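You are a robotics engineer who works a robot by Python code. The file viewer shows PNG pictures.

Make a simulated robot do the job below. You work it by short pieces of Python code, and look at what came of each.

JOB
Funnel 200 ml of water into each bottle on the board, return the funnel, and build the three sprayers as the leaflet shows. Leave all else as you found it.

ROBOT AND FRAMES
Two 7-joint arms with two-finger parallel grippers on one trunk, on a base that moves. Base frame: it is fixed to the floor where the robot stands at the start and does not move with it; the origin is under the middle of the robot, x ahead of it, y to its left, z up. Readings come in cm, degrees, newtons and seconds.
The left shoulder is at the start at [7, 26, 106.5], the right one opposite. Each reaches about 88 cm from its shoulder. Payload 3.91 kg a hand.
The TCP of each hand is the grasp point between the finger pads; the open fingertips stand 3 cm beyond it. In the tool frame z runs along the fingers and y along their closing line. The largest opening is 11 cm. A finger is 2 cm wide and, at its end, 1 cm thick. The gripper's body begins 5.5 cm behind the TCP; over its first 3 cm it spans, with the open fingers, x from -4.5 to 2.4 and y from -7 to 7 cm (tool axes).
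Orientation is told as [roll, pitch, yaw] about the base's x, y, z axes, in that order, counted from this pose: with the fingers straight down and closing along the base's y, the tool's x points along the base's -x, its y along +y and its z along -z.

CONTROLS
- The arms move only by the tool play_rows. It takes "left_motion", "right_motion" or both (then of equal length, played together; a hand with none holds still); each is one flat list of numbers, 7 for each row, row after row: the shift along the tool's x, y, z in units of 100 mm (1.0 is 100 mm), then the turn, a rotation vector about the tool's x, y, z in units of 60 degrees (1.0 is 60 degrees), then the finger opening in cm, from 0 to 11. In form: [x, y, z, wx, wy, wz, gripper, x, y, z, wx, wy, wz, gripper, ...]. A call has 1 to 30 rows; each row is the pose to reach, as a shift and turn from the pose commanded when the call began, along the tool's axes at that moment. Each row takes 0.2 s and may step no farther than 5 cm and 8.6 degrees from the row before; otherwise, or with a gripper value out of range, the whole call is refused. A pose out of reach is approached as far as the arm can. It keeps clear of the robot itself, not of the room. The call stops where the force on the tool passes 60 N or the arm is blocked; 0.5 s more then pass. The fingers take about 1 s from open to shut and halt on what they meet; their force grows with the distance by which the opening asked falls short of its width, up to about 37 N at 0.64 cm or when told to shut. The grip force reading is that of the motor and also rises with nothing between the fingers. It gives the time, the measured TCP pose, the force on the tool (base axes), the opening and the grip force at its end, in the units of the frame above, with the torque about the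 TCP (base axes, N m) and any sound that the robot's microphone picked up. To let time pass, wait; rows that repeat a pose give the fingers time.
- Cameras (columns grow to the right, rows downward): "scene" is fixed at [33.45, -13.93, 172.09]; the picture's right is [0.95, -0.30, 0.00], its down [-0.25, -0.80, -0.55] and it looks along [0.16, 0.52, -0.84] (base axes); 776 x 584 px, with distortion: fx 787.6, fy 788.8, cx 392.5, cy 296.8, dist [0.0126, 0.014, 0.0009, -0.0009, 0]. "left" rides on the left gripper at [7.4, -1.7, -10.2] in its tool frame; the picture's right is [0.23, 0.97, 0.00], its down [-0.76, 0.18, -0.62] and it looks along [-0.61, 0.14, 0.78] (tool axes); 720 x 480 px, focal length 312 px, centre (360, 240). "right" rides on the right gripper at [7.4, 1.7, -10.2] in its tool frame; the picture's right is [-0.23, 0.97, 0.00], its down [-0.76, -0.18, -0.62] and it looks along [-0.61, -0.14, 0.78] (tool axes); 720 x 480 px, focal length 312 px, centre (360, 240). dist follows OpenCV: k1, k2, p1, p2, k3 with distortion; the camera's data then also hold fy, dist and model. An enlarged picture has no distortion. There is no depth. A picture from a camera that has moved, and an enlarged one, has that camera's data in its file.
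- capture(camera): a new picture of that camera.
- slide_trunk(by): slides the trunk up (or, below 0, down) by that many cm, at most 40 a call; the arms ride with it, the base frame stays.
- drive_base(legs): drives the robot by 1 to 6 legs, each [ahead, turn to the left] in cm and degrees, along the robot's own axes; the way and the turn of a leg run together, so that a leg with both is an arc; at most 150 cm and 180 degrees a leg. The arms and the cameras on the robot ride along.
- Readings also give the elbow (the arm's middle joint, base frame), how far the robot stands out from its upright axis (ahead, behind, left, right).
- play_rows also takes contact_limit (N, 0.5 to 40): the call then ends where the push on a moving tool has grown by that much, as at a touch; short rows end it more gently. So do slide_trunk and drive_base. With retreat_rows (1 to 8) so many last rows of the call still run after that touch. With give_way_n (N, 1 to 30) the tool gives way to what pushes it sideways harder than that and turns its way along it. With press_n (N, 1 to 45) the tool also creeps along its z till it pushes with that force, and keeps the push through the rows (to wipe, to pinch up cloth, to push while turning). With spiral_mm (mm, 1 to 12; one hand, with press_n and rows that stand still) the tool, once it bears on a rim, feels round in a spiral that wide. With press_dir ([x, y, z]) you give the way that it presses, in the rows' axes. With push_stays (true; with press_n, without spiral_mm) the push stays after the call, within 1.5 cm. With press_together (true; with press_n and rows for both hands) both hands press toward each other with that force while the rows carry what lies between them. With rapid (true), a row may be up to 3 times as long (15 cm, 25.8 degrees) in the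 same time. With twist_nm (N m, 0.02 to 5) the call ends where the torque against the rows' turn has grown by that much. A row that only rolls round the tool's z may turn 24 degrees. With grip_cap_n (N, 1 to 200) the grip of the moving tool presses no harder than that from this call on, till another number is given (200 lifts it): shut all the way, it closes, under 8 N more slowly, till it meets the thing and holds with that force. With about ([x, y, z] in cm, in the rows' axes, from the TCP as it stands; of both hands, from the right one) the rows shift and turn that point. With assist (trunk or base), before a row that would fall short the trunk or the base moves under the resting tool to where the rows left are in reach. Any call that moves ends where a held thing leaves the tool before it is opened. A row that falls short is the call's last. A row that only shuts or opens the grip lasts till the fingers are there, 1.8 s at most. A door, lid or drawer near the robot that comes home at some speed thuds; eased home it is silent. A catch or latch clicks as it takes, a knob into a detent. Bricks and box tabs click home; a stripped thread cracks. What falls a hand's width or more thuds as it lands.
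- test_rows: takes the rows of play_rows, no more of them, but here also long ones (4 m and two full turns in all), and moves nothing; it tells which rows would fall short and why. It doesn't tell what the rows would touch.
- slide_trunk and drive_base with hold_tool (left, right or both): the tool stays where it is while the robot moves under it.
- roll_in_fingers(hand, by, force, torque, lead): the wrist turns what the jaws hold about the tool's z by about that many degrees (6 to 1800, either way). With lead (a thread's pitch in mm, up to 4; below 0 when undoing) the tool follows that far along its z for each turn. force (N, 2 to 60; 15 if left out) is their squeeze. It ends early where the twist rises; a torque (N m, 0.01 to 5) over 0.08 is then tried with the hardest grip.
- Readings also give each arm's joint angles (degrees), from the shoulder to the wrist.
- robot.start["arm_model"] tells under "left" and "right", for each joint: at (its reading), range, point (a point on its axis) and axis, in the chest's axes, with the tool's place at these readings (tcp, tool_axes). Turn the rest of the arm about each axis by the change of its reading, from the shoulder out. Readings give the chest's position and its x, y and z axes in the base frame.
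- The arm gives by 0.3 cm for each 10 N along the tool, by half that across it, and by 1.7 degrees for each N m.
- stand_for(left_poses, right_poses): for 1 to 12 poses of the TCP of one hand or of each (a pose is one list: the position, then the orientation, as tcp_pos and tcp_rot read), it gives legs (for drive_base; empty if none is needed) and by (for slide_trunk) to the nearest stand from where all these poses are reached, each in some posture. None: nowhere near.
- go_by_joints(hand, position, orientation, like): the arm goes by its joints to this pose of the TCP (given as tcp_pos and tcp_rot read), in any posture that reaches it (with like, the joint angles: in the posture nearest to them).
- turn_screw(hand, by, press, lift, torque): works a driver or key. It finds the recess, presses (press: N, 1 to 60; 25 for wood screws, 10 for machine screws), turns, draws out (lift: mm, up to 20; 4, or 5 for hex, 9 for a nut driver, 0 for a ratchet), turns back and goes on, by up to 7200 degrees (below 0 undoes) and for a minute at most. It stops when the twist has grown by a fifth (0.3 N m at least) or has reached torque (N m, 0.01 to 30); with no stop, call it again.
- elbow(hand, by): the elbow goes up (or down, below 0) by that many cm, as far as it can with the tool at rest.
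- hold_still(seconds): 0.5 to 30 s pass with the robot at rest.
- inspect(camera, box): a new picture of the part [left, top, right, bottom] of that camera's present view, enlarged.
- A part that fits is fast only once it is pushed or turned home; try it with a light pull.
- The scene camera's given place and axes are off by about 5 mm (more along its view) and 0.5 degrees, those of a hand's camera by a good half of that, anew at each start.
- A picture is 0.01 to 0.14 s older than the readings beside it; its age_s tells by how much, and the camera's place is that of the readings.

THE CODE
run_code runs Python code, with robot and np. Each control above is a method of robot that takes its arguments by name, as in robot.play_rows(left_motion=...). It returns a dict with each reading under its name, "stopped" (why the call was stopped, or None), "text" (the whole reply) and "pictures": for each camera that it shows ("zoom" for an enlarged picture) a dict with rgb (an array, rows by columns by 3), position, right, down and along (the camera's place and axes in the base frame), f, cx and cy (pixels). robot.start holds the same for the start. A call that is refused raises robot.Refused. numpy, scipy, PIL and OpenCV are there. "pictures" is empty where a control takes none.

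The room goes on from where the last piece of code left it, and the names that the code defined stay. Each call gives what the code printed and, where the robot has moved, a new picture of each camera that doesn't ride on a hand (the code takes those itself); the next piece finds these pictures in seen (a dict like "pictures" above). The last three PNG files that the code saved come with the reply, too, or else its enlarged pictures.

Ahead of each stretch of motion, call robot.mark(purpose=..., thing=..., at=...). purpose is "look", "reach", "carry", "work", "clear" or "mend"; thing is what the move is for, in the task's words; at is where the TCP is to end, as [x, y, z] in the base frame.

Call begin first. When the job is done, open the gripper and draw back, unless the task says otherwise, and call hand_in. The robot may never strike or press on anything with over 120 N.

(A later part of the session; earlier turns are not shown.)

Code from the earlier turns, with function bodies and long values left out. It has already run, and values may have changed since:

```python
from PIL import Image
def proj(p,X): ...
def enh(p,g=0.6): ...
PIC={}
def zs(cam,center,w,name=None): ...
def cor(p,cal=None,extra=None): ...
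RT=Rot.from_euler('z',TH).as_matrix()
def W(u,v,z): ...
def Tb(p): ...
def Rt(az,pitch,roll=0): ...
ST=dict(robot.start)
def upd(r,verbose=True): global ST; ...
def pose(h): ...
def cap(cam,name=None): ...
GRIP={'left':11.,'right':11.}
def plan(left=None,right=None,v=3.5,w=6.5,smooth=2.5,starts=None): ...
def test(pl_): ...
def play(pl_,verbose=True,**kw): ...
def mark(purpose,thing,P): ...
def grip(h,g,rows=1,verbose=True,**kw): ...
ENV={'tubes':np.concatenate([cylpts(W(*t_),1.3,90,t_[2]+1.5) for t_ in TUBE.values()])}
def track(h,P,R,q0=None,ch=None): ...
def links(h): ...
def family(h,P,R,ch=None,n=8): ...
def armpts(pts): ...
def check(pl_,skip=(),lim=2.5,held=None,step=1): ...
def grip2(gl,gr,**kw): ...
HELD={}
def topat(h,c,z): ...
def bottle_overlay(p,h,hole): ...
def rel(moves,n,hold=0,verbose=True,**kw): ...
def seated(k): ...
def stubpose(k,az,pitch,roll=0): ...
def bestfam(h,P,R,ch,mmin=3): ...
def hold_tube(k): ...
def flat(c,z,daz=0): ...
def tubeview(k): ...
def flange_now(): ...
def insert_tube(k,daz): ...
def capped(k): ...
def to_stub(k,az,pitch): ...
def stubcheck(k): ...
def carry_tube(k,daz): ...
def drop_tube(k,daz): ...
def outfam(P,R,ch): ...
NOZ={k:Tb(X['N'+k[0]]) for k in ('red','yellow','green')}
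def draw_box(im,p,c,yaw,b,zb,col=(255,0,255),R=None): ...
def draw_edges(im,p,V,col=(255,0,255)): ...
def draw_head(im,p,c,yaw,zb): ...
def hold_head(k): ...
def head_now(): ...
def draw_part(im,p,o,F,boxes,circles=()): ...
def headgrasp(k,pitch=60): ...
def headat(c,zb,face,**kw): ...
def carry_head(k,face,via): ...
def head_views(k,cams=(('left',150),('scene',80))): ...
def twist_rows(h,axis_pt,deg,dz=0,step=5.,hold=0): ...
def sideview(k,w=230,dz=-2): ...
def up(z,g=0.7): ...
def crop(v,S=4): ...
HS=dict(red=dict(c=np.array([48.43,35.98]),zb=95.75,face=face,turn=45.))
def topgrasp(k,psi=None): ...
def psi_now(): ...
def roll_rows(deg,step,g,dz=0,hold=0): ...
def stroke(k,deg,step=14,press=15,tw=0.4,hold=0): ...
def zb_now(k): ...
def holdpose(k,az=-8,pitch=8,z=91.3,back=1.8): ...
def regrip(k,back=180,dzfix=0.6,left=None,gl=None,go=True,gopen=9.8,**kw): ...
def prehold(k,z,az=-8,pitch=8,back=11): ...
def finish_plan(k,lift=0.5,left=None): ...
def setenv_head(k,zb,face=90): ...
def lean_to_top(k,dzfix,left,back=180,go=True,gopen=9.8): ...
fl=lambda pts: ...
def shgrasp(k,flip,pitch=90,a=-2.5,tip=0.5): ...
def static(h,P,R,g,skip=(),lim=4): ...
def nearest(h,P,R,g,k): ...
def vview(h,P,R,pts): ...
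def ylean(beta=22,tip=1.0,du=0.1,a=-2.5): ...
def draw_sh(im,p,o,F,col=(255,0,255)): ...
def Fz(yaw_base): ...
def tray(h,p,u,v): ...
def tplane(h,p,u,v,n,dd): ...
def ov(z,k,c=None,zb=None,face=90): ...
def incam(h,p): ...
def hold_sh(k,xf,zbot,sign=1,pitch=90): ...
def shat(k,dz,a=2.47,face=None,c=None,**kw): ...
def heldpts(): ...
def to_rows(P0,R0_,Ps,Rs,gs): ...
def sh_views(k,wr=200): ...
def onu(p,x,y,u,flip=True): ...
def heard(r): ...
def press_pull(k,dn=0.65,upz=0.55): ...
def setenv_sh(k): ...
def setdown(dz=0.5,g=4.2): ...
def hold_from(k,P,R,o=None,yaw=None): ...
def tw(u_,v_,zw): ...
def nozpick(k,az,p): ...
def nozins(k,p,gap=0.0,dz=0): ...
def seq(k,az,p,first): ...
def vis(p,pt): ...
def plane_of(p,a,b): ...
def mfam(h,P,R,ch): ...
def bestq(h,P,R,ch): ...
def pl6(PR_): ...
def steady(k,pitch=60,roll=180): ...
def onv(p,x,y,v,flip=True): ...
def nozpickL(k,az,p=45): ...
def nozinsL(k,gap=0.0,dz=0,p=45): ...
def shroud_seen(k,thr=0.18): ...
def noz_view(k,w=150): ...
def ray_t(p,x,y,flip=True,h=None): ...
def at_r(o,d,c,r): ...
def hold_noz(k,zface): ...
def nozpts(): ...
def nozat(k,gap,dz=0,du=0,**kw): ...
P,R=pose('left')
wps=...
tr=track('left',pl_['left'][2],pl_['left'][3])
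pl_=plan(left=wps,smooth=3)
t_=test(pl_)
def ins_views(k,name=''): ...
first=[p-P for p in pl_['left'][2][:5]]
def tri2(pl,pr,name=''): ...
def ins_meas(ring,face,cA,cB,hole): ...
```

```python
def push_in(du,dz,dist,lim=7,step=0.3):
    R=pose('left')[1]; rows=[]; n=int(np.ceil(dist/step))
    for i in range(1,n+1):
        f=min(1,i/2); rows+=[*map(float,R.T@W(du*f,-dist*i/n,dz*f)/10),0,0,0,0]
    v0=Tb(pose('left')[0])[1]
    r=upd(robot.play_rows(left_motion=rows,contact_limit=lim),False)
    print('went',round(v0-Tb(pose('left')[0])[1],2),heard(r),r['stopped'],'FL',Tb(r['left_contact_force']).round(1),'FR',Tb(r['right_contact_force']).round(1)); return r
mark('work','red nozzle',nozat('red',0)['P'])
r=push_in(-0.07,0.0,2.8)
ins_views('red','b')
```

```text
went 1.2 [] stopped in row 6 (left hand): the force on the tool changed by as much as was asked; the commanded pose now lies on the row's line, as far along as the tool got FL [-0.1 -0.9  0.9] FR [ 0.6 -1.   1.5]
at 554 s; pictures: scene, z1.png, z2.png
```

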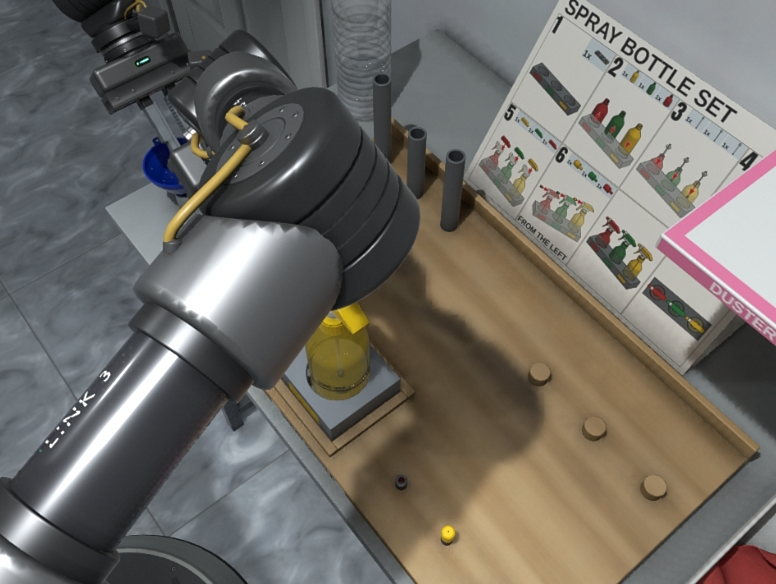

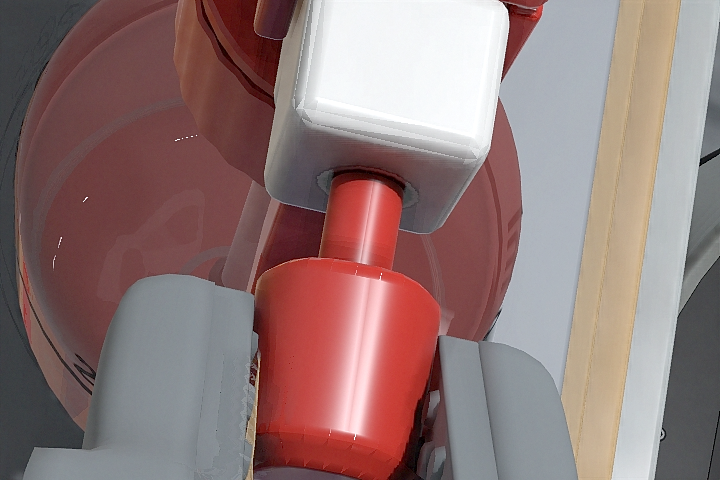

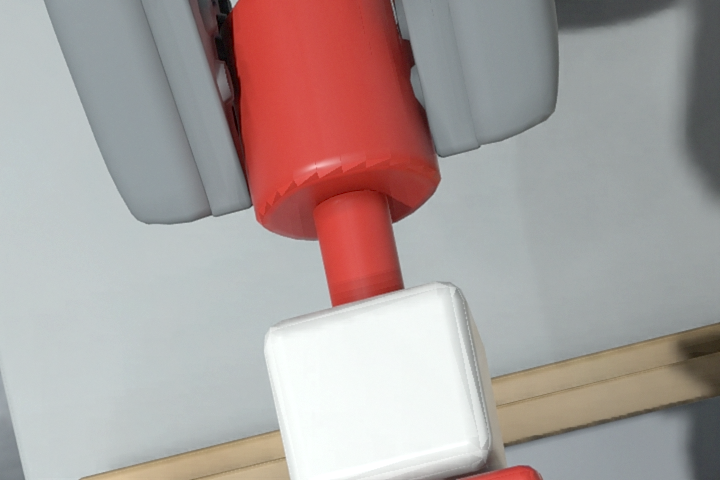

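```python
c=cap('left'); zq=PIC['l_insb']
# same place, six times and more
q=cor(zq); d=q['along']+q['right']*(367-q['cx'])/q['f']+q['down']*(185-q['cy'])/q['f']; pc=proj(cor(c),q['position']+14*d)
z=zs('left',pc,54,'l_close'); Image.fromarray(enh(z,0.6)).save('z1.png')
print(ST['left_ft_torque'],ST['right_ft_torque'])
```

```text
[-0.05, 0.02, -0.03] [0.0, -0.04, -0.05]
at 557 s; pictures: z1.png
```

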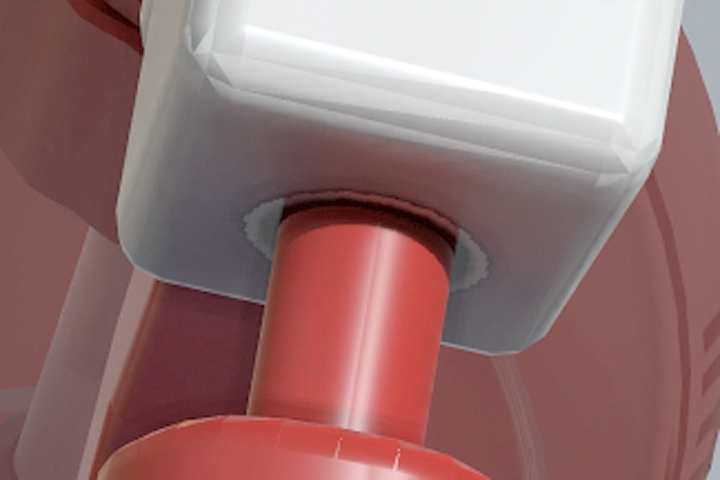

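```python
def onzt(p,x,y,zq,h):
    o,d=ray_t(p,x,y,False,h); return o+d*(zq-o[2])/d[2]
print('pin base top before',onzt(PIC['r_ins'],333,28,101.45,'right').round(2),'now',onzt(PIC['r_insb'],355,190,101.45,'right').round(2))
print('ring before',onzt(PIC['r_ins'],349,161,101.19,'right').round(2),'tip before',onzt(PIC['r_ins'],350,175,101.19,'right').round(2),'ring top before',onzt(PIC['r_ins'],352,146,101.49,'right').round(2))
# cap's rim, top point, by stereo now
A,B=tri2((342,260),(345,168),'b'); print('cap rim top',A.round(2),B.round(2))
for nm,a,b in (('cornerA',(301,112),(456,282)),('cornerB',(487,153),(265,329))):
    A,B=tri2(a,b,'b'); print(nm,A.round(2),B.round(2))
z=PIC['l_close']
o,d=ray_t(z,367,247,False,'left'); print('hole ray',o.round(2),(d/d[1]).round(3))
for vq in (39.84,39.88,39.92): print(vq,(o+d*(vq-o[1])/d[1]).round(2))
o,d=ray_t(z,372,208,False,'left')
for vq in (39.84,39.88,39.92): print('pin top',vq,(o+d*(vq-o[1])/d[1]).round(2))
c=cap('right'); zq=PIC['r_insb']; q=cor(zq); d=q['along']+q['right']*(355-q['cx'])/q['f']+q['down']*(250-q['cy'])/q['f']
z=zs('right',proj(cor(c),q['position']+14*d),60,'r_close'); Image.fromarray(enh(z,0.6)).save('z2.png')
```

```text
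pin base top before [ 48.67  42.07 101.45] now [ 48.59  40.89 101.45]
ring before [ 48.57  41.2  101.19] tip before [ 48.55  41.1  101.19] ring top before [ 48.64  41.19 101.49]
cap rim top [ 48.81  40.89 101.88] [ 48.59  40.9  101.91]
cornerA [ 49.32  39.88 102.01] [ 49.26  39.88 102.02]
cornerB [ 47.87  39.87 102.04] [ 47.77  39.87 102.06]
hole ray [ 50.33  45.8  114.33] [0.295 1.    2.256]
39.84 [ 48.57  39.84 100.88]
39.88 [ 48.58  39.88 100.97]
39.92 [ 48.59  39.92 101.06]
pin top 39.84 [ 48.62  39.84 101.19]
pin top 39.88 [ 48.63  39.88 101.28]
pin top 39.92 [ 48.64  39.92 101.37]
at 559 s; pictures: z2.png
```

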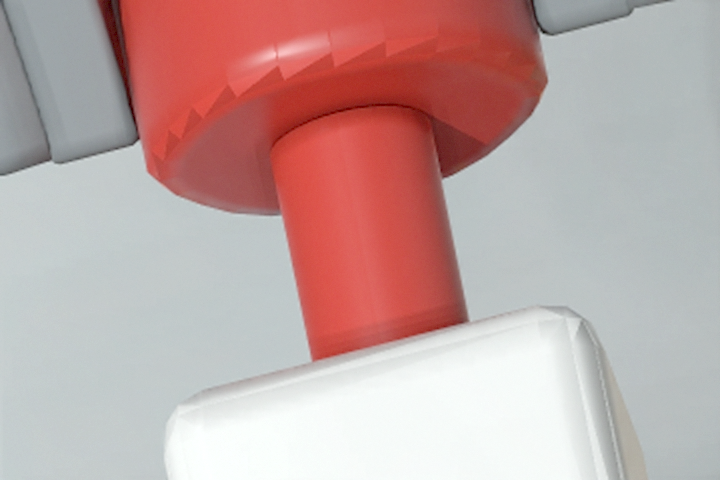

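```python
def push_in2(du,dz,dist,lim=7,step=0.25,backoff=0.03):
    R=pose('left')[1]; rows=[*map(float,R.T@W(du,backoff,dz)/10),0,0,0,0]; n=int(np.ceil(dist/step))
    for i in range(1,n+1): rows+=[*map(float,R.T@W(du,-dist*i/n,dz)/10),0,0,0,0]
    v0=Tb(pose('left')[0])[1]
    r=upd(robot.play_rows(left_motion=rows,contact_limit=lim),False)
    print('went',round(v0-Tb(pose('left')[0])[1],2),heard(r),r['stopped'],'FL',Tb(r['left_contact_force']).round(1),'FR',Tb(r['right_contact_force']).round(1)); return r
r=push_in2(0,-0.1,1.7)
ins_views('red','c')
```

```text
went 0.41 [] stopped in row 6 (left hand): the force on the tool changed by as much as was asked; the commanded pose now lies on the row's line, as far along as the tool got FL [-1.   0.4  3.1] FR [0.4 0.6 0.4]
at 564 s; pictures: scene, z1.png, z2.png
```

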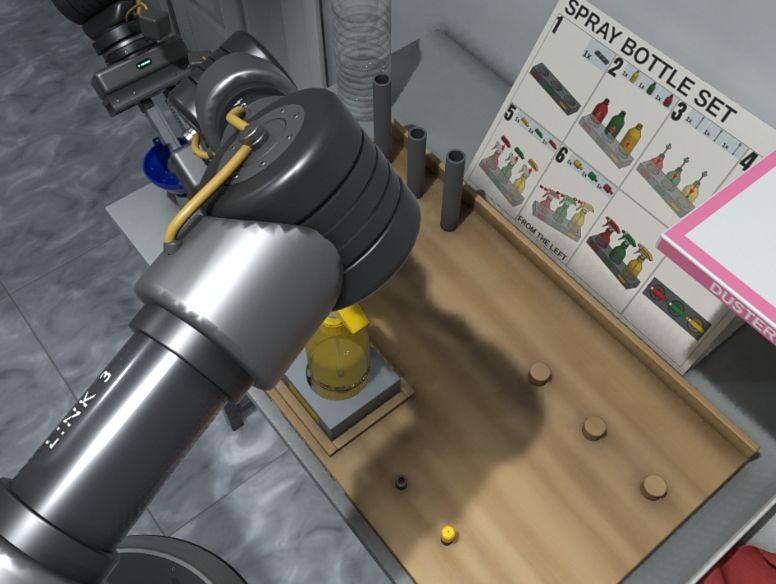

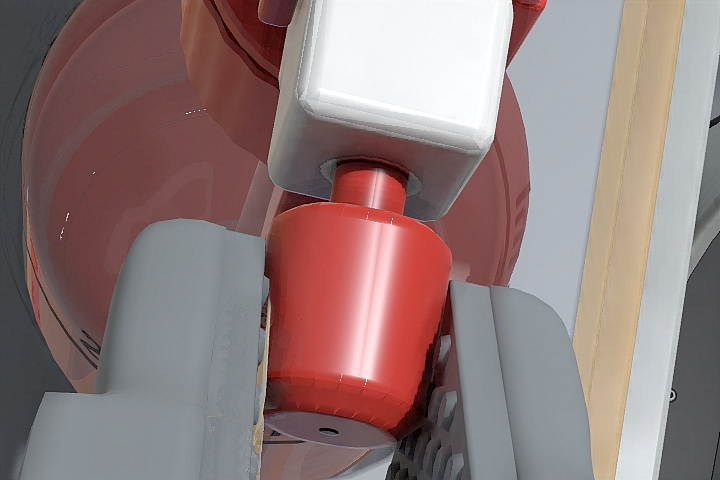

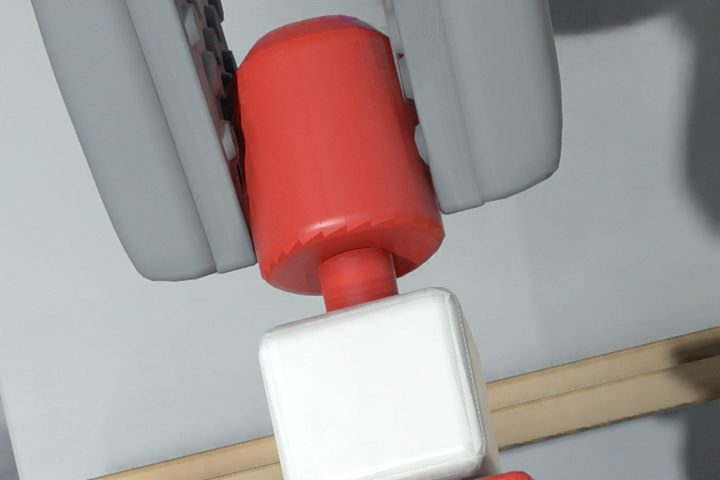

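```python
r=push_in2(0,0.03,1.9,lim=20,step=0.22,backoff=-0.1)
ins_views('red','d')
```

```text
went 1.04 ['heard: snap'] stopped in row 10 (left hand): the force on the tool changed by as much as was asked; the commanded pose now lies on the row's line, as far along as the tool got FL [0.4 2.1 2.9] FR [-1.7  0.   1. ]
at 570 s; pictures: scene, z1.png, z2.png
```

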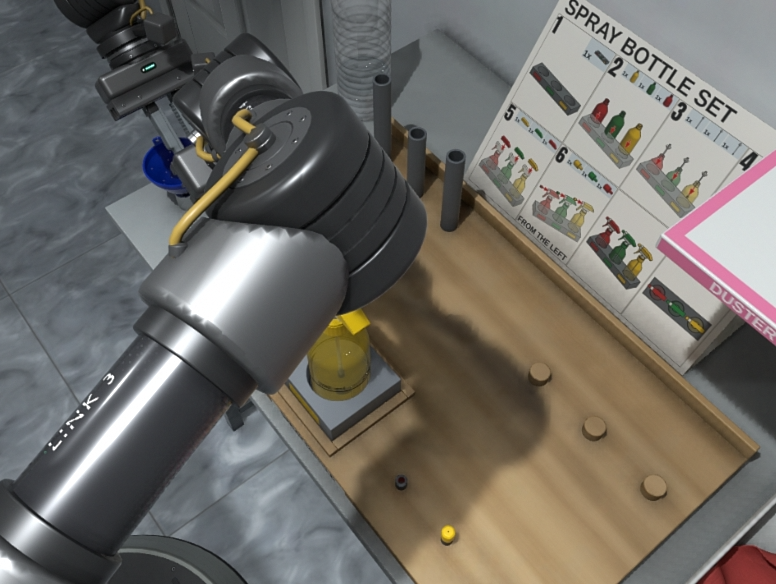

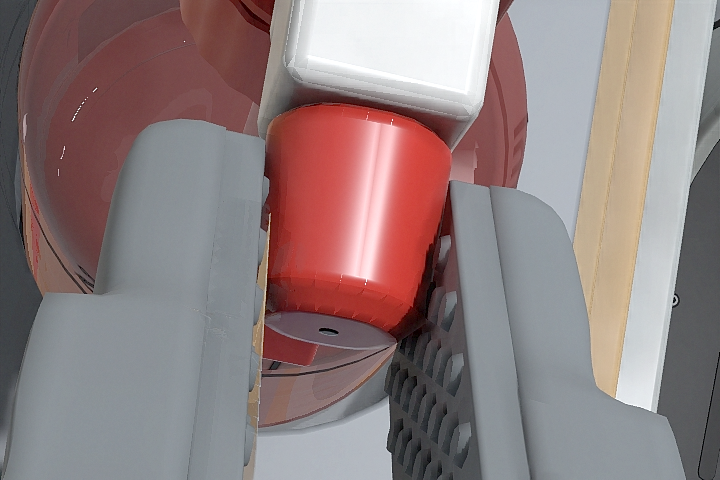

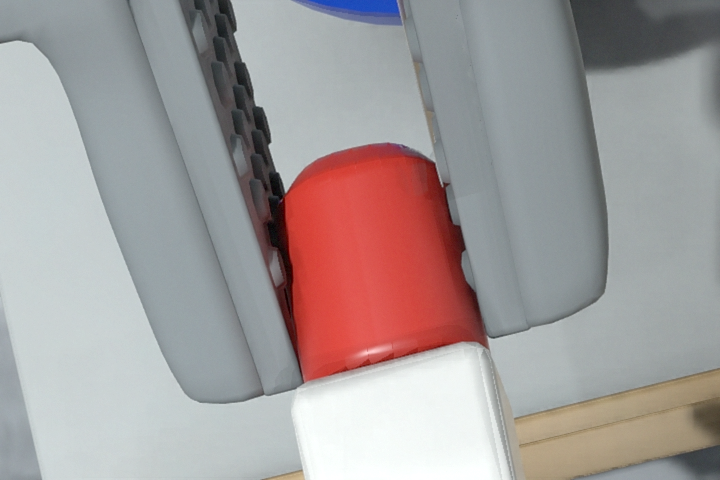

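```python
def pull_noz(d=0.3):
    v0=Tb(pose('left')[0])[1]
    r=rel({'left':W(0,d,0)},2,hold=2,verbose=False)
    print('pulled',round(Tb(pose('left')[0])[1]-v0,2),heard(r),r['stopped'],'FL',Tb(r['left_mean force']).round(1),'FR',Tb(r['right_mean force']).round(1)); return r
r=pull_noz(0.32)
ins_views('red','e'); print(Tb(pose('right')[0]).round(2),Tb(pose('left')[0]).round(2))
```

```text
pulled 0.14 [] None FL [ 0.  -2.5  4.5] FR [-1.5  4.2 -0.6]
[ 48.76  34.17 103.43] [ 48.6   42.56 102.54]
at 574 s; pictures: scene, z1.png, z2.png
```

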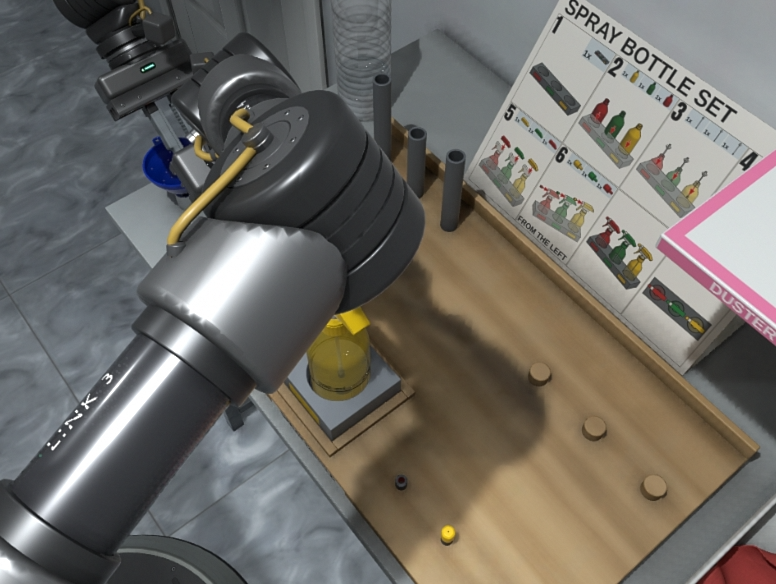

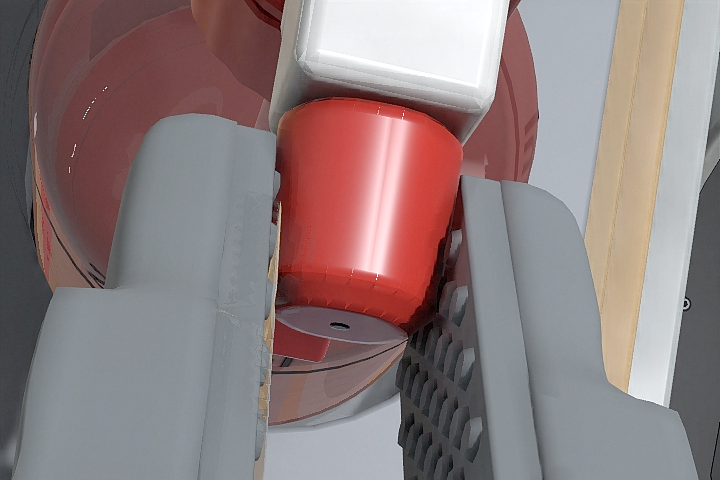

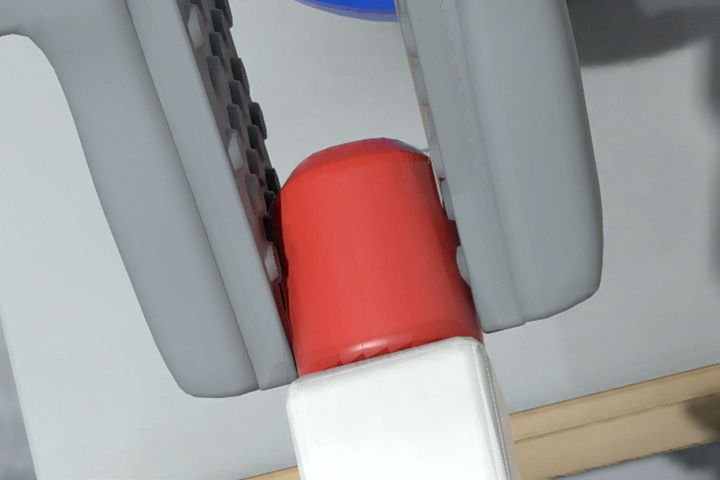

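```python
def setenv_noz(k): ENV['nozon_'+k]=np.array([W(HS[k]['c'][0]+0.75*np.cos(a),HS[k]['c'][1]+3.95+h_,HS[k]['zbf']+5.9+0.75*np.sin(a)) for a in np.arange(0,6.28,0.6) for h_ in (0,0.5,1,1.6)])
setenv_noz('red')
Pl,Rl=pose('left'); Pr,Rr_=pose('right')
lw_=[dict(P=Pl+W(0,3,2),R=Rl,v=1.8),dict(P=W(39,47,104),R=Rt(-86,34,160),w=8),dict(P=W(32,33,97),R=Rt(-80,16,105),w=8),dict(P=W(32.5,19,95),R=Rt(-66,15,42),w=8),dict(P=W(35,10,95.5),R=Rt(-48,28,5),w=8)]
rw_=[dict(P=Pr+W(-0.1,0.4,0),R=Rr_,g=0,n=2),dict(P=Pr+W(-0.1,0.4,0),R=Rr_,g=0,n=1),dict(P=Pr+W(-0.1,0.4,0),R=Rr_,g=4.2,n=2),dict(P=Pr+W(-0.1,0.4,0),R=Rr_,g=4.2,n=3),dict(P=Pr+W(-0.1,-0.5,6.0),R=Rr_,v=1.0)]
GRIP['left']=3.6
pl_=plan(left=lw_,right=rw_,smooth=3); print(pl_['right'][4][:10].round(1)); res=check(pl_,lim=4,held={'right_w':2.2}); t_=test(pl_)
GRIP['left']=0
bx=np.array([*ST['robot x, y, heading'][:2],0])
for a in (-4,-8,-13):
    Z_=Fz(a)
    for h in ('left','right'):
        P_,R_=pl_[h][2][-1],pl_[h][3][-1]; print(a,h,Tb(bx+Z_@(P_-bx)).round(1),static(h,bx+Z_@(P_-bx),Z_@R_,4.2,lim=5))
```

```text
[0.  0.  0.  0.  0.  0.  0.  0.6 1.6 2.7]
clear {'lh-head_red': (1.2, 0), 'lh-shroud_red': (1.8, 0), 'lh-nozon_red': (1.2, 0), 'rh-red': (1.9, 8), 'rh-head_red': (0.5, 0), 'rh-head_green': (2.2, 15), 'rh-shroud_red': (0.2, 1), 'rh-shroud_green': (2.1, 1), 'rh-nozon_red': (3.0, 5), 'hand-hand': (3.3, 0)}
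   left margin [82. 39. 39. 13. 36. 54. 44.] end q [ 26.  16. -91. 128.  48. -61.  -2.] elbow [23. 50. 95.]
   right margin [59. 10. 27. 60. 53. 96. 93.] end q [ 111.  -10. -116.   84.  -31.   19.  -76.] elbow [ 40.  -1. 141.]
31 rows: every row is in reach
-4 left [34.4  7.5 95.5] {}
-4 right [ 49.7  30.2 109.4] {'head_green': 3.81, 'shroud_red': 4.87, 'shroud_green': 4.75}
-8 left [33.6  5.1 95.5] {}
-8 right [ 50.4  26.6 109.4] {'head_green': 2.56, 'shroud_green': 2.41}
-13 left [32.4  2.1 95.5] {}
-13 right [ 51.   22.1 109.4] {'head_green': 2.81, 'shroud_green': 2.3}
at 577 s; pictures: scene
```

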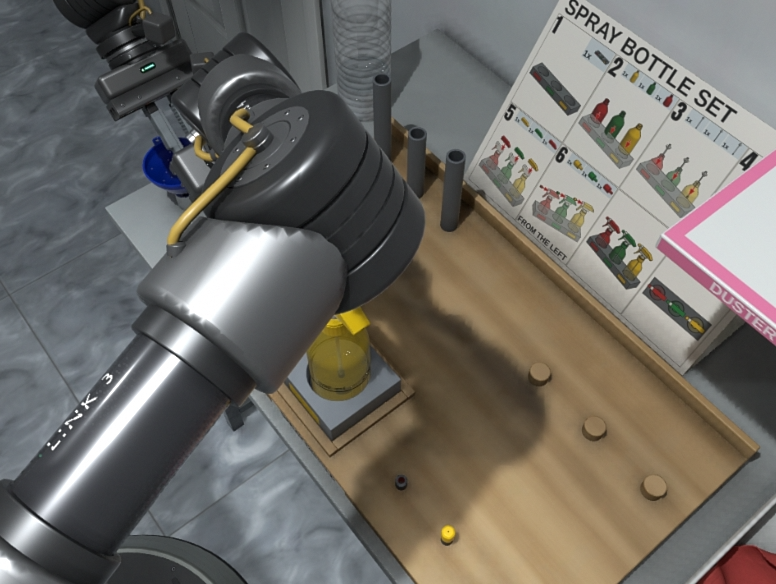

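```python
mark('clear','red nozzle',lw_[-1]['P'])
r=grip('left',3.6,verbose=False)
Pl,Rl=pose('left'); lw_[0]=dict(P=Pl+W(0,3,2),R=Rl,v=1.8)
pl_=plan(left=lw_,right=rw_,smooth=3)
r=play(pl_); print(heard(r))
c=cap('right'); Image.fromarray(c['rgb']).save('z1.png')
if not r['stopped'] and Tb(pose('right')[0])[2]>109:
    mark('reach','green nozzle',nozpickL('green',-60)[0])
    r=upd(robot.drive_base(legs=[[0,-13]])); print(ST['robot x, y, heading'])
    Image.fromarray(shroud_seen('green')).resize((440,720)).save('z2.png')
    c=cap('left'); Image.fromarray(c['rgb'][::-1,::-1]).save('z3.png')
```

```text
t 586.3 stopped: None
  left uvz [35.   10.37 95.46] z [ 0.587 -0.657 -0.473] x [-0.244  0.414 -0.877] w 3.55 gf 0.0 F [-0.2, -1.0, 0.8] T [0.0, 0.0, 0.04] q [25.7, 16.9, -91.1, 128.3, 47.8, -60.6, -2.2]
  right uvz [ 48.77  33.45 109.4 ] z [ 0.002  0.494 -0.869] x [-0.     0.869  0.494] w 4.2 gf 0.1 F [0.3, 0.6, 0.2] T [-0.01, -0.01, 0.02] q [110.5, -10.1, -115.6, 83.9, -31.4, 18.6, -75.9]
   left joints allow a turn about the tool's z of: [170.0, -180.0] / right joints allow a turn about the tool's z of: [270.0, -110.0]
  err left [-0.    0.37 -0.04] [ 0.4  -0.09 -0.42]
  err right [ 0.11 -0.22 -0.03] [-0.2  -0.17 -0.1 ]
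[]
t 588.0 stopped: None
  left uvz [32.36  2.45 95.32] z [ 0.427 -0.771 -0.473] x [-0.144  0.458 -0.877] w 3.55 gf 0.0 F [-0.1, -0.7, 0.1] T [0.0, 0.02, 0.01] q [25.6, 16.9, -91.1, 128.2, 47.8, -60.5, -2.3]
  right uvz [ 51.01  22.01 109.39] z [ 0.112  0.481 -0.869] x [0.194 0.848 0.494] w 4.2 gf 0.0 F [0.4, 0.6, 0.4] T [0.0, 0.01, 0.01] q [110.6, -10.1, -115.6, 83.9, -31.4, 18.6, -75.9]
[-7.26, 16.1, 5.8]
at 589 s; pictures: scene, z1.png, z2.png, z3.png
```

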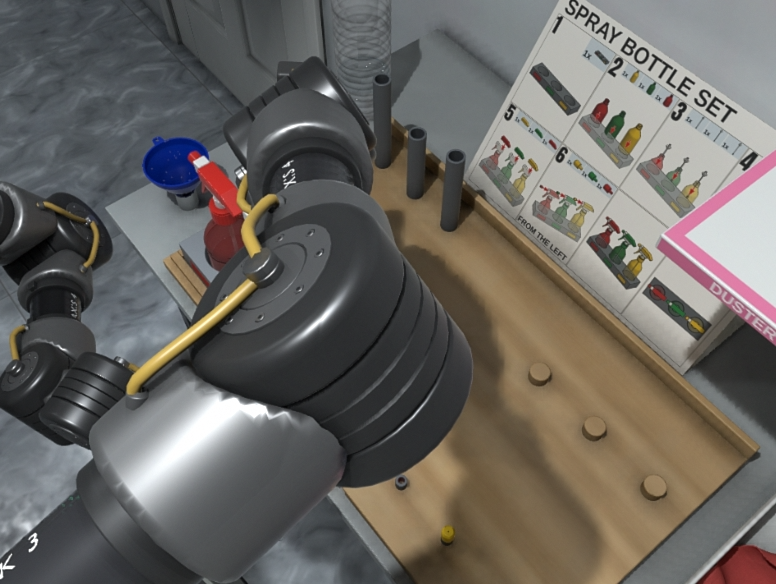

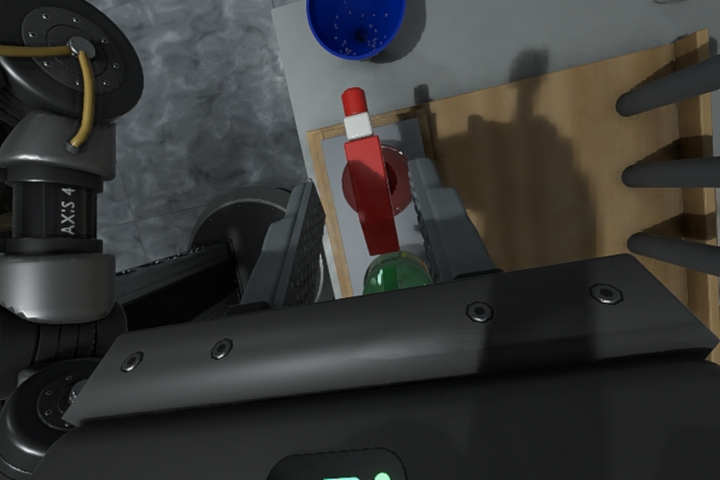

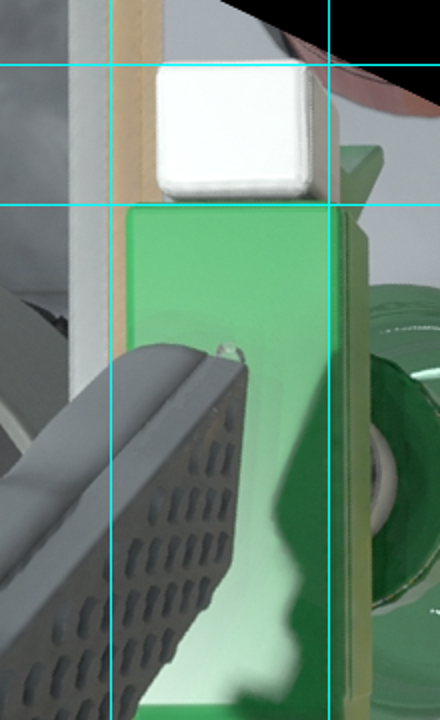

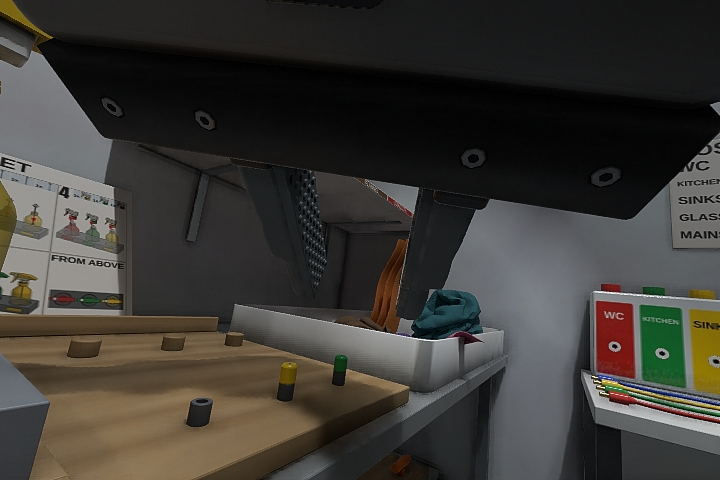

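```python
HS['green']['c']=HS['green']['c']+[0.15,0.02]; setenv_head('green',97.2); setenv_sh('green')
for k in ('yellow','green'): NOZ[k]=np.array([NOZ[k][0],NOZ[k][1],87.0])
print(Tb(ST['left_elbow']).round(0))
for az in (-45,-55,-65):
    Pp,Rp=nozpickL('green',az); print(az); family('left',Pp,Rp,n=6)
    lw_=[dict(P=Pp-9*Rp[:,2],R=Rp,g=3.5),dict(P=Pp-4*Rp[:,2],R=Rp,v=2)]
    p2=plan(left=lw_+[dict(P=Pp,R=Rp)],smooth=3); res=check(p2,lim=7); t_=test(p2)
```

```text
[30. 44. 95.]
-45
    [ 24. -22. -53.  70.  25. -58.   2.] 1.0 elbow [23. 21. 98.] w [ 31.  -2. 100.] shelf 36.0
    [ 39. -12. -71.  72.  -3. -63.  52.] 11.0 elbow [ 33.  24. 101.] w [ 36.   1. 101.] shelf 36.0
    [ 46. -11. -77.  71. -14. -62.  70.] 12.0 elbow [ 36.  24. 104.] w [ 37.   0. 103.] shelf 35.0
    [ 60. -12. -93.  69. -30. -55. 104.] 11.0 elbow [ 40.  22. 110.] w [ 39.  -1. 106.] shelf 32.0
    [  65.  -14. -100.   69.  -34.  -51.  116.] 9.0 elbow [ 41.  20. 113.] w [ 39.  -2. 107.] shelf 32.0
    [  80.  -23. -124.   68.  -36.  -38.  147.] 0.0 elbow [ 40.  16. 121.] w [ 37.  -4. 109.] shelf 32.0
clear {'lh-noz_yellow': (2.7, 9), 'lh-table': (1.3, 11), 'lh-noz_green': (1.2, 11)}
   left margin [ 91.   3.  56.  17.  35.  38. 164.] end q [ 26. -20. -56.  70.  23. -60.   8.] elbow [25. 21. 98.]
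12 rows: every row is in reach
-55
    [ 22. -21. -44.  73.   9. -58.  -1.] 2.0 elbow [23. 22. 98.] w [ 33.   1. 100.] shelf 34.0
    [ 34. -12. -59.  73.  -9. -58.  35.] 11.0 elbow [ 31.  25. 100.] w [ 37.   2. 101.] shelf 34.0
    [ 44.  -9. -71.  72. -19. -55.  60.] 14.0 elbow [ 36.  25. 103.] w [ 39.   2. 103.] shelf 34.0
    [ 59.  -9. -92.  71. -28. -47.  93.] 14.0 elbow [ 41.  24. 110.] w [ 41.   1. 106.] shelf 31.0
    [  74.  -14. -114.   71.  -28.  -38.  121.] 9.0 elbow [ 43.  20. 118.] w [ 40.  -1. 108.] shelf 30.0
    [  85.  -23. -135.   72.  -23.  -31.  145.] 0.0 elbow [ 41.  16. 124.] w [ 38.  -2. 109.] shelf 31.0
clear {'lh-noz_yellow': (3.0, 9), 'lh-table': (1.3, 11), 'lh-noz_green': (1.2, 11), 'larm-yellow': (6.5, 11)}
   left margin [ 92.  11.  56.  16.  37.  41. 137.] end q [ 33. -12. -59.  73.  -8. -59.  34.] elbow [30. 25. 99.]
12 rows: every row is in reach
-65
    [ 23. -21. -36.  73.  -9. -58.  -0.] 2.0 elbow [24. 22. 98.] w [ 37.   3. 100.] shelf 33.0
    [ 32. -13. -50.  72. -22. -54.  29.] 10.0 elbow [30. 25. 99.] w [ 40.   4. 101.] shelf 33.0
    [ 40.  -9. -60.  72. -27. -50.  46.] 14.0 elbow [ 34.  26. 101.] w [ 41.   4. 102.] shelf 32.0
    [ 52.  -6. -78.  71. -29. -43.  70.] 17.0 elbow [ 39.  26. 106.] w [ 42.   3. 105.] shelf 31.0
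    [  75.  -11. -115.   72.  -23.  -30.  111.] 12.0 elbow [ 44.  22. 118.] w [ 42.   1. 108.] shelf 29.0
    [  88.  -22. -141.   73.  -11.  -24.  138.] 1.0 elbow [ 41.  16. 125.] w [ 41.  -0. 109.] shelf 29.0
clear {'larm-red': (4.9, 3), 'larm-head_red': (4.8, 3), 'larm-shroud_red': (4.6, 7), 'larm-nozon_red': (5.3, 3), 'larm-green': (4.9, 8), 'larm-yellow': (2.6, 10), 'lh-noz_yellow': (3.5, 11), 'larm-head_green': (4.1, 7), 'larm-head_yellow': (2.1, 8), 'larm-shroud_yellow': (1.2, 8), 'larm-shroud_green': (3.6, 8), 'lh-table': (1.3, 11), 'lh-noz_green': (1.2, 11)}
   left margin [ 93.  16.  56.  16.  38.  48. 102.] end q [ 45.  -7. -69.  71. -28. -47.  58.] elbow [ 37.  26. 104.]
12 rows: every row is in reach
at 594 s; pictures: scene
```

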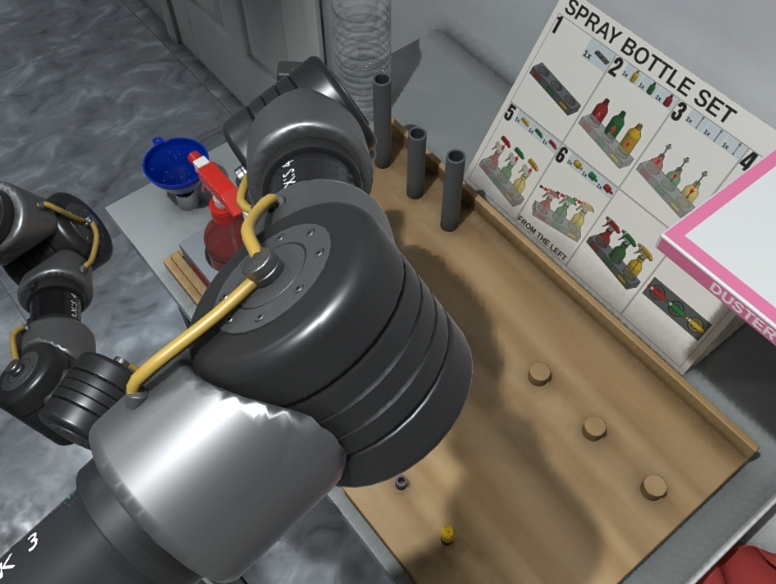

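```python
Pp,Rp=nozpickL('green',-48); Ps_,Rs_=steady('green')
lw_=[dict(P=Pp-9*Rp[:,2],R=Rp,g=3.5),dict(P=Pp-4*Rp[:,2],R=Rp,v=2)]
rw_=[dict(P=Ps_+W(0,-0.4,3.4),R=Rs_,g=4.2,v=1.0,w=4),dict(P=Ps_,R=Rs_,g=3.6,v=0.9)]
pl_=plan(left=lw_,right=rw_,smooth=2.5); res=check(pl_,lim=4); t_=test(pl_)
if 'every' in t_['text'] and res.get('rh-shroud_green',(9,))[0]>0.6:
    mark('reach','green nozzle and green sprayer',Pp)
    r=play(pl_); print((links('left')@RT).round(0)[2:6])
    r=grip('right',0,verbose=False); print(r['right_width'],r['right_contact_force'],r['right_ft_torque'])
    noz_view('green')
```

```text
clear {'lh-noz_yellow': (3.2, 9), 'lh-noz_green': (3.2, 9), 'rh-head_green': (1.3, 9), 'rh-shroud_green': (1.0, 9), 'rh-green': (2.3, 9), 'rh-head_yellow': (2.0, 9), 'rh-shroud_yellow': (2.0, 9)}
   left margin [ 92.   9.  56.  17.  36.  38. 157.] end q [ 27. -14. -60.  83.  18. -68.  14.] elbow [26. 24. 97.]
   right margin [59. 11. 28. 59. 53. 92. 85.] end q [ 107.  -12. -119.   83.  -27.   22.  -87.] elbow [ 36.  -9. 138.]
10 rows: every row is in reach
t 599.4 stopped: None
  left uvz [ 43.47 -14.52  91.29] z [ 0.474 -0.528 -0.705] x [-0.472  0.523 -0.71 ] w 3.55 gf 0.0 F [-0.7, 0.2, 0.3] T [0.02, 0.03, -0.01] q [31.8, -11.2, -64.1, 83.2, 5.6, -69.3, 31.9]
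  right uvz [ 48.48  23.01 105.4 ] z [ 0.005  0.5   -0.866] x [0.003 0.866 0.5  ] w 3.6 gf 0.1 F [-0.1, -1.3, 0.0] T [0.02, 0.0, 0.0] q [106.8, -11.7, -118.8, 83.6, -27.5, 21.2, -87.2]
   left joints allow a turn about the tool's z of: [80.0, 0.0] / right joints allow a turn about the tool's z of: [290.0, -100.0]
  err left [-0.07 -0.1   0.06] [-0.2  -0.08  0.03]
  err right [-0.07 -0.01  0.11] [-0.   -0.17 -0.3 ]
[[ 18.  37. 119.]
 [ 30.  26.  99.]
 [ 33.   3. 102.]
 [ 35.  -5. 105.]]
2.11 [-0.2, -1.4, 0.3] [-0.03, -0.02, 0.0]
at 600 s; pictures: scene, z1.png, z2.png
```

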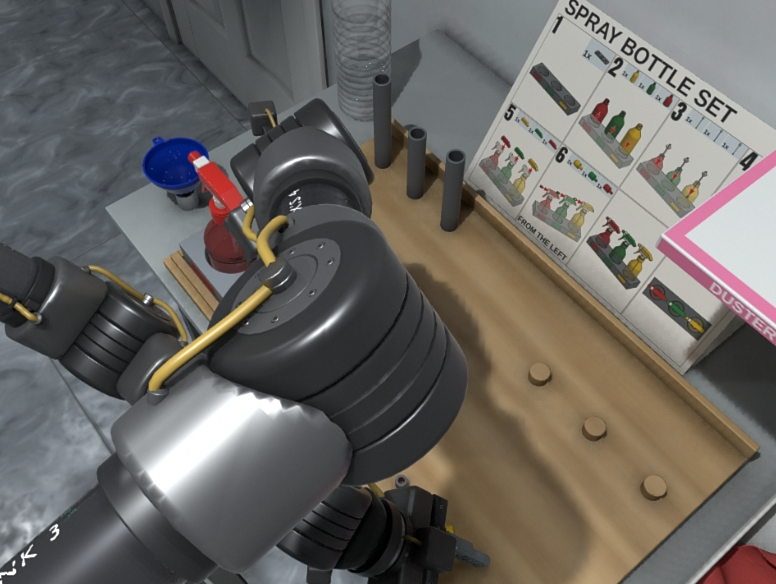

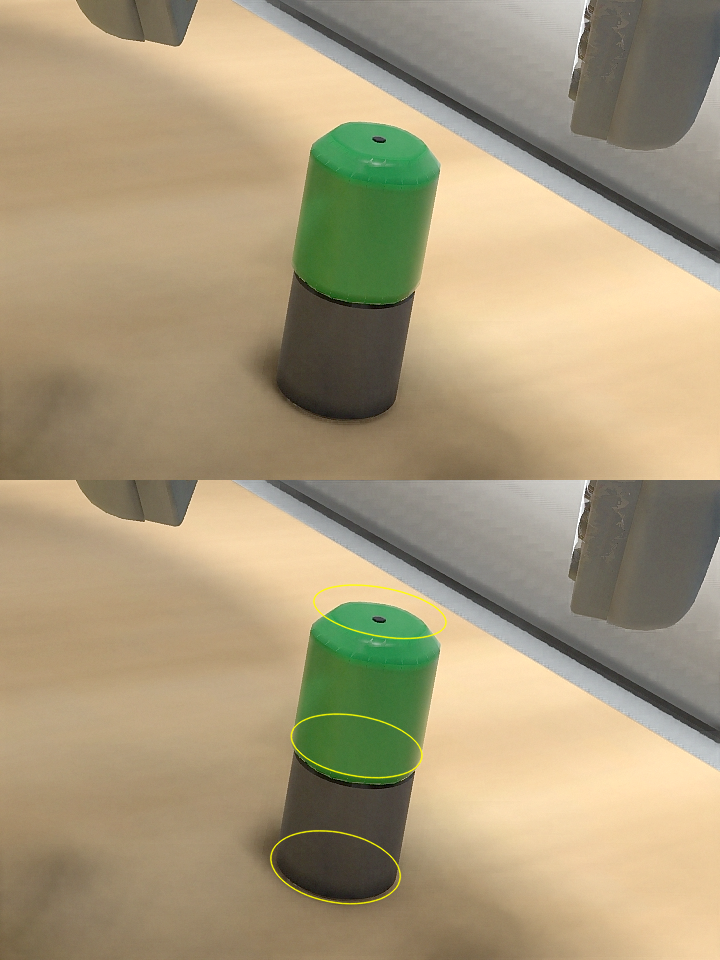

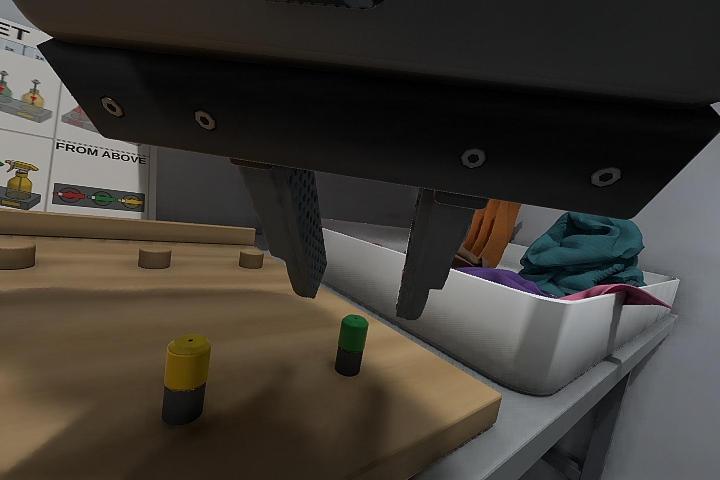

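```python
def noz_meas(k,pts):
    z=PIC['l_noz']; out={}
    for nm,(x,y),r_ in zip(('foot','cap bottom','top'),pts,(0.69,0.73,0)):
        out[nm]=at_r(*ray_t(z,x,y,h='left'),NOZ[k],r_); print(nm,out[nm].round(2))
    return out
m_=noz_meas('green',((335,420),(353,301),(379,140)))
zf_=m_['cap bottom'][2]; NOZ['green']=m_['top'].copy(); ZG=zf_+1.40
Pp,Rp=nozpickL('green',-48)
pl_=plan(left=[dict(P=Pp,R=Rp,g=3.0,v=1.3)],smooth=2); res=check(pl_,lim=4); t_=test(pl_)
if 'every' in t_['text']:
    r=play(pl_,verbose=False); print(r['left_contact_force'],Tb(ST['left_elbow']).round(0),r['stopped'])
    r=grip('left',0,verbose=False); print(r['left_width'],r['left_contact_force'],r['left_gripper_force'],Tb(pose('left')[0]).round(2))
    z=zs('left',(360,190),170,'l_nozg2'); Image.fromarray(np.vstack([up(z),up(PIC['l_nozg'])])).save('z1.png')
    hold_noz('green',zf_)
```

```text
foot [ 45.9  -17.22  83.95]
cap bottom [ 45.89 -17.18  85.37]
top [ 46.45 -17.64  86.93]
clear {'lh-noz_yellow': (2.8, 3), 'lh-noz_green': (0.9, 5), 'lh-table': (1.2, 5)}
   left margin [ 98.   9.  83.  61.  79.  46. 140.] end q [ 33. -14. -63.  72.   4. -61.  32.] elbow [29. 24. 99.]
6 rows: every row is in reach
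[-0.4, -0.2, 0.1] [ 31.  24. 100.] None
1.36 [0.7, -1.5, 1.8] 37.0 [ 45.49 -16.31  88.34]
cap face in tool [ 0.94 -0.19  3.26]
at 606 s; pictures: scene, z1.png
```

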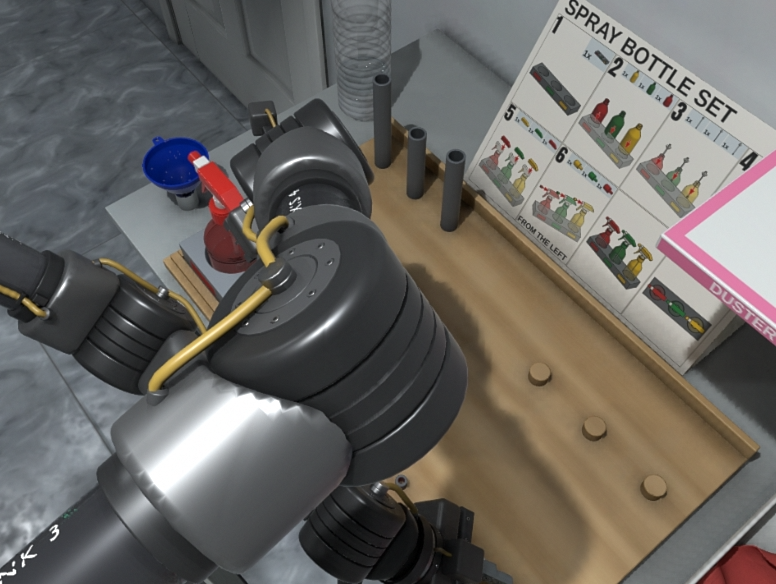

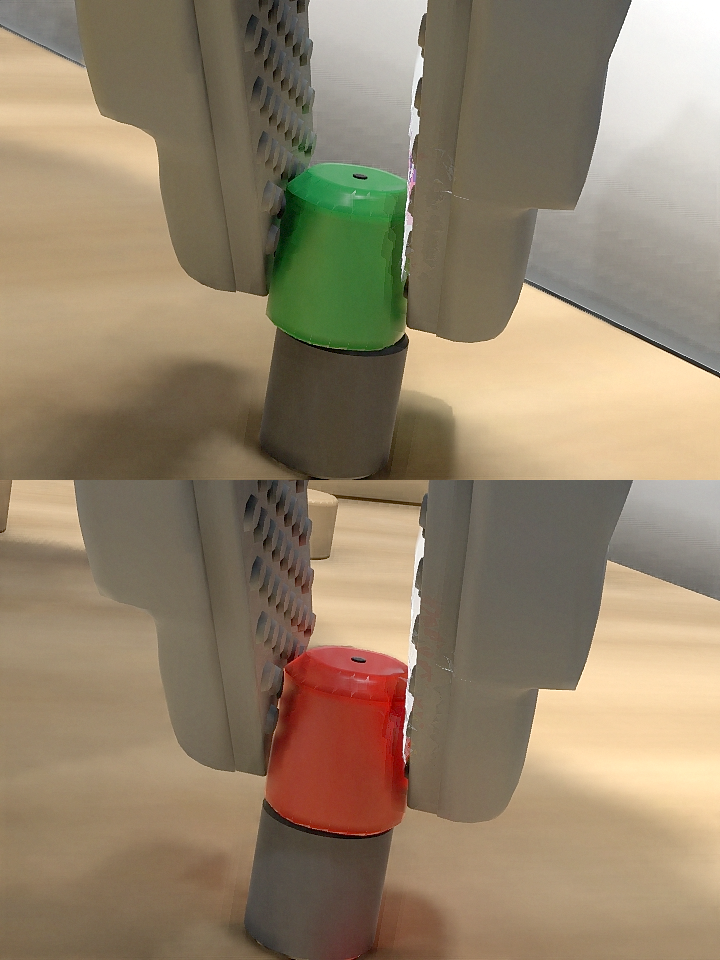

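```python
HELD['left']['o']=np.array([0.99,0,3.1])
P,R=pose('left')
wps=[dict(P=P+[0,0,3.0],R=R,v=0.9),dict(P=W(38,-9,94.5),R=Rt(-55,30,0),w=8),dict(P=W(33,7,94.5),R=Rt(-76,13,40),w=8),dict(P=W(32.5,23,96.5),R=Rt(-88,15,105),w=8),dict(P=W(37.5,35,105),R=Rt(-90,34,160),w=8),nozat('green',4.2,3.6,du=-1.5,w=8),nozat('green',2.8,1.6,v=1.8),nozat('green',1.8,-0.05,v=1.2)]
pl_=plan(left=wps,smooth=3); print([tuple(Tb(p-P).round(2).tolist()) for p in pl_['left'][2][:5]])
res=check(pl_,skip=('noz_green',),held={'left':nozpts(),'left_w':1.4},lim=6); t_=test(pl_)
tr=track('left',pl_['left'][2],pl_['left'][3])
for i in range(0,len(tr),4): print(i,tr[i][0].round(0),round(tr[i][1],1),Tb(tr[i][2][3]).round(0),Tb(tr[i][2][4]).round(0))
```

```text
[(-0.0, 0.0, 0.15), (-0.0, 0.0, 0.59), (-0.0, 0.0, 1.32), (-0.15, 0.14, 2.21), (-1.01, 0.99, 3.13)]
clear {'lh-noz_yellow': (3.2, 0), 'lh-table': (1.4, 0), 'lheld-noz_yellow': (5.2, 5), 'larm-red': (3.2, 9), 'larm-head_red': (1.7, 10), 'larm-shroud_red': (1.6, 10), 'larm-head_green': (5.8, 8), 'larm-nozon_red': (1.6, 11), 'lh-holder': (4.7, 18), 'lh-green': (3.9, 19), 'lh-head_green': (1.9, 38), 'lh-red': (4.4, 23), 'lh-head_red': (1.6, 38), 'lh-shroud_red': (0.8, 38), 'lh-nozon_red': (3.4, 38), 'lheld-head_red': (2.4, 37), 'lheld-head_green': (0.6, 38), 'lheld-shroud_red': (1.2, 38), 'lheld-shroud_green': (1.9, 38), 'lh-shroud_green': (3.3, 38), 'lheld-red': (5.5, 38), 'lheld-green': (4.5, 38), 'hand-hand': (4.5, 38)}
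   left margin [48. 10.  1.  4. 34. 48. 61.] end q [ 115.   68. -137.  124.  -24.   13. -111.] elbow [ 36.  70. 134.]
39 rows: every row is in reach
0 [ 36. -13. -66.  73.  -1. -62.  41.] 0.0 [ 31.  24. 100.] [ 36.   1. 101.]
4 [ 35. -10. -66.  81.  -1. -66.  41.] 0.0 [ 32.  26. 100.] [ 35.   3. 103.]
8 [  45.    7. -100.  109.   34.  -62.   32.] 0.0 [ 38.  36. 102.] [ 29.  14. 100.]
12 [  49.   22. -118.  121.   50.  -39.    2.] 0.0 [ 41.  45. 104.] [28. 27. 97.]
16 [  53.   36. -128.  128.   46.  -20.  -23.] 0.0 [ 42.  54. 108.] [29. 37. 98.]
20 [  60.   49. -135.  132.   40.   -7.  -50.] 0.0 [ 41.  61. 114.] [ 31.  44. 101.]
24 [  74.   62. -142.  135.   26.    1.  -75.] 0.0 [ 38.  67. 121.] [ 33.  50. 106.]
28 [ 102.   79. -146.  139.   -4.    6.  -91.] 0.0 [ 31.  74. 128.] [ 36.  55. 115.]
32 [ 121.   81. -137.  134.  -30.   14. -104.] 0.0 [ 30.  74. 131.] [ 42.  55. 125.]
36 [ 116.   69. -136.  125.  -25.   13. -111.] 0.0 [ 36.  70. 134.] [ 47.  52. 124.]
at 608 s; pictures: scene
```

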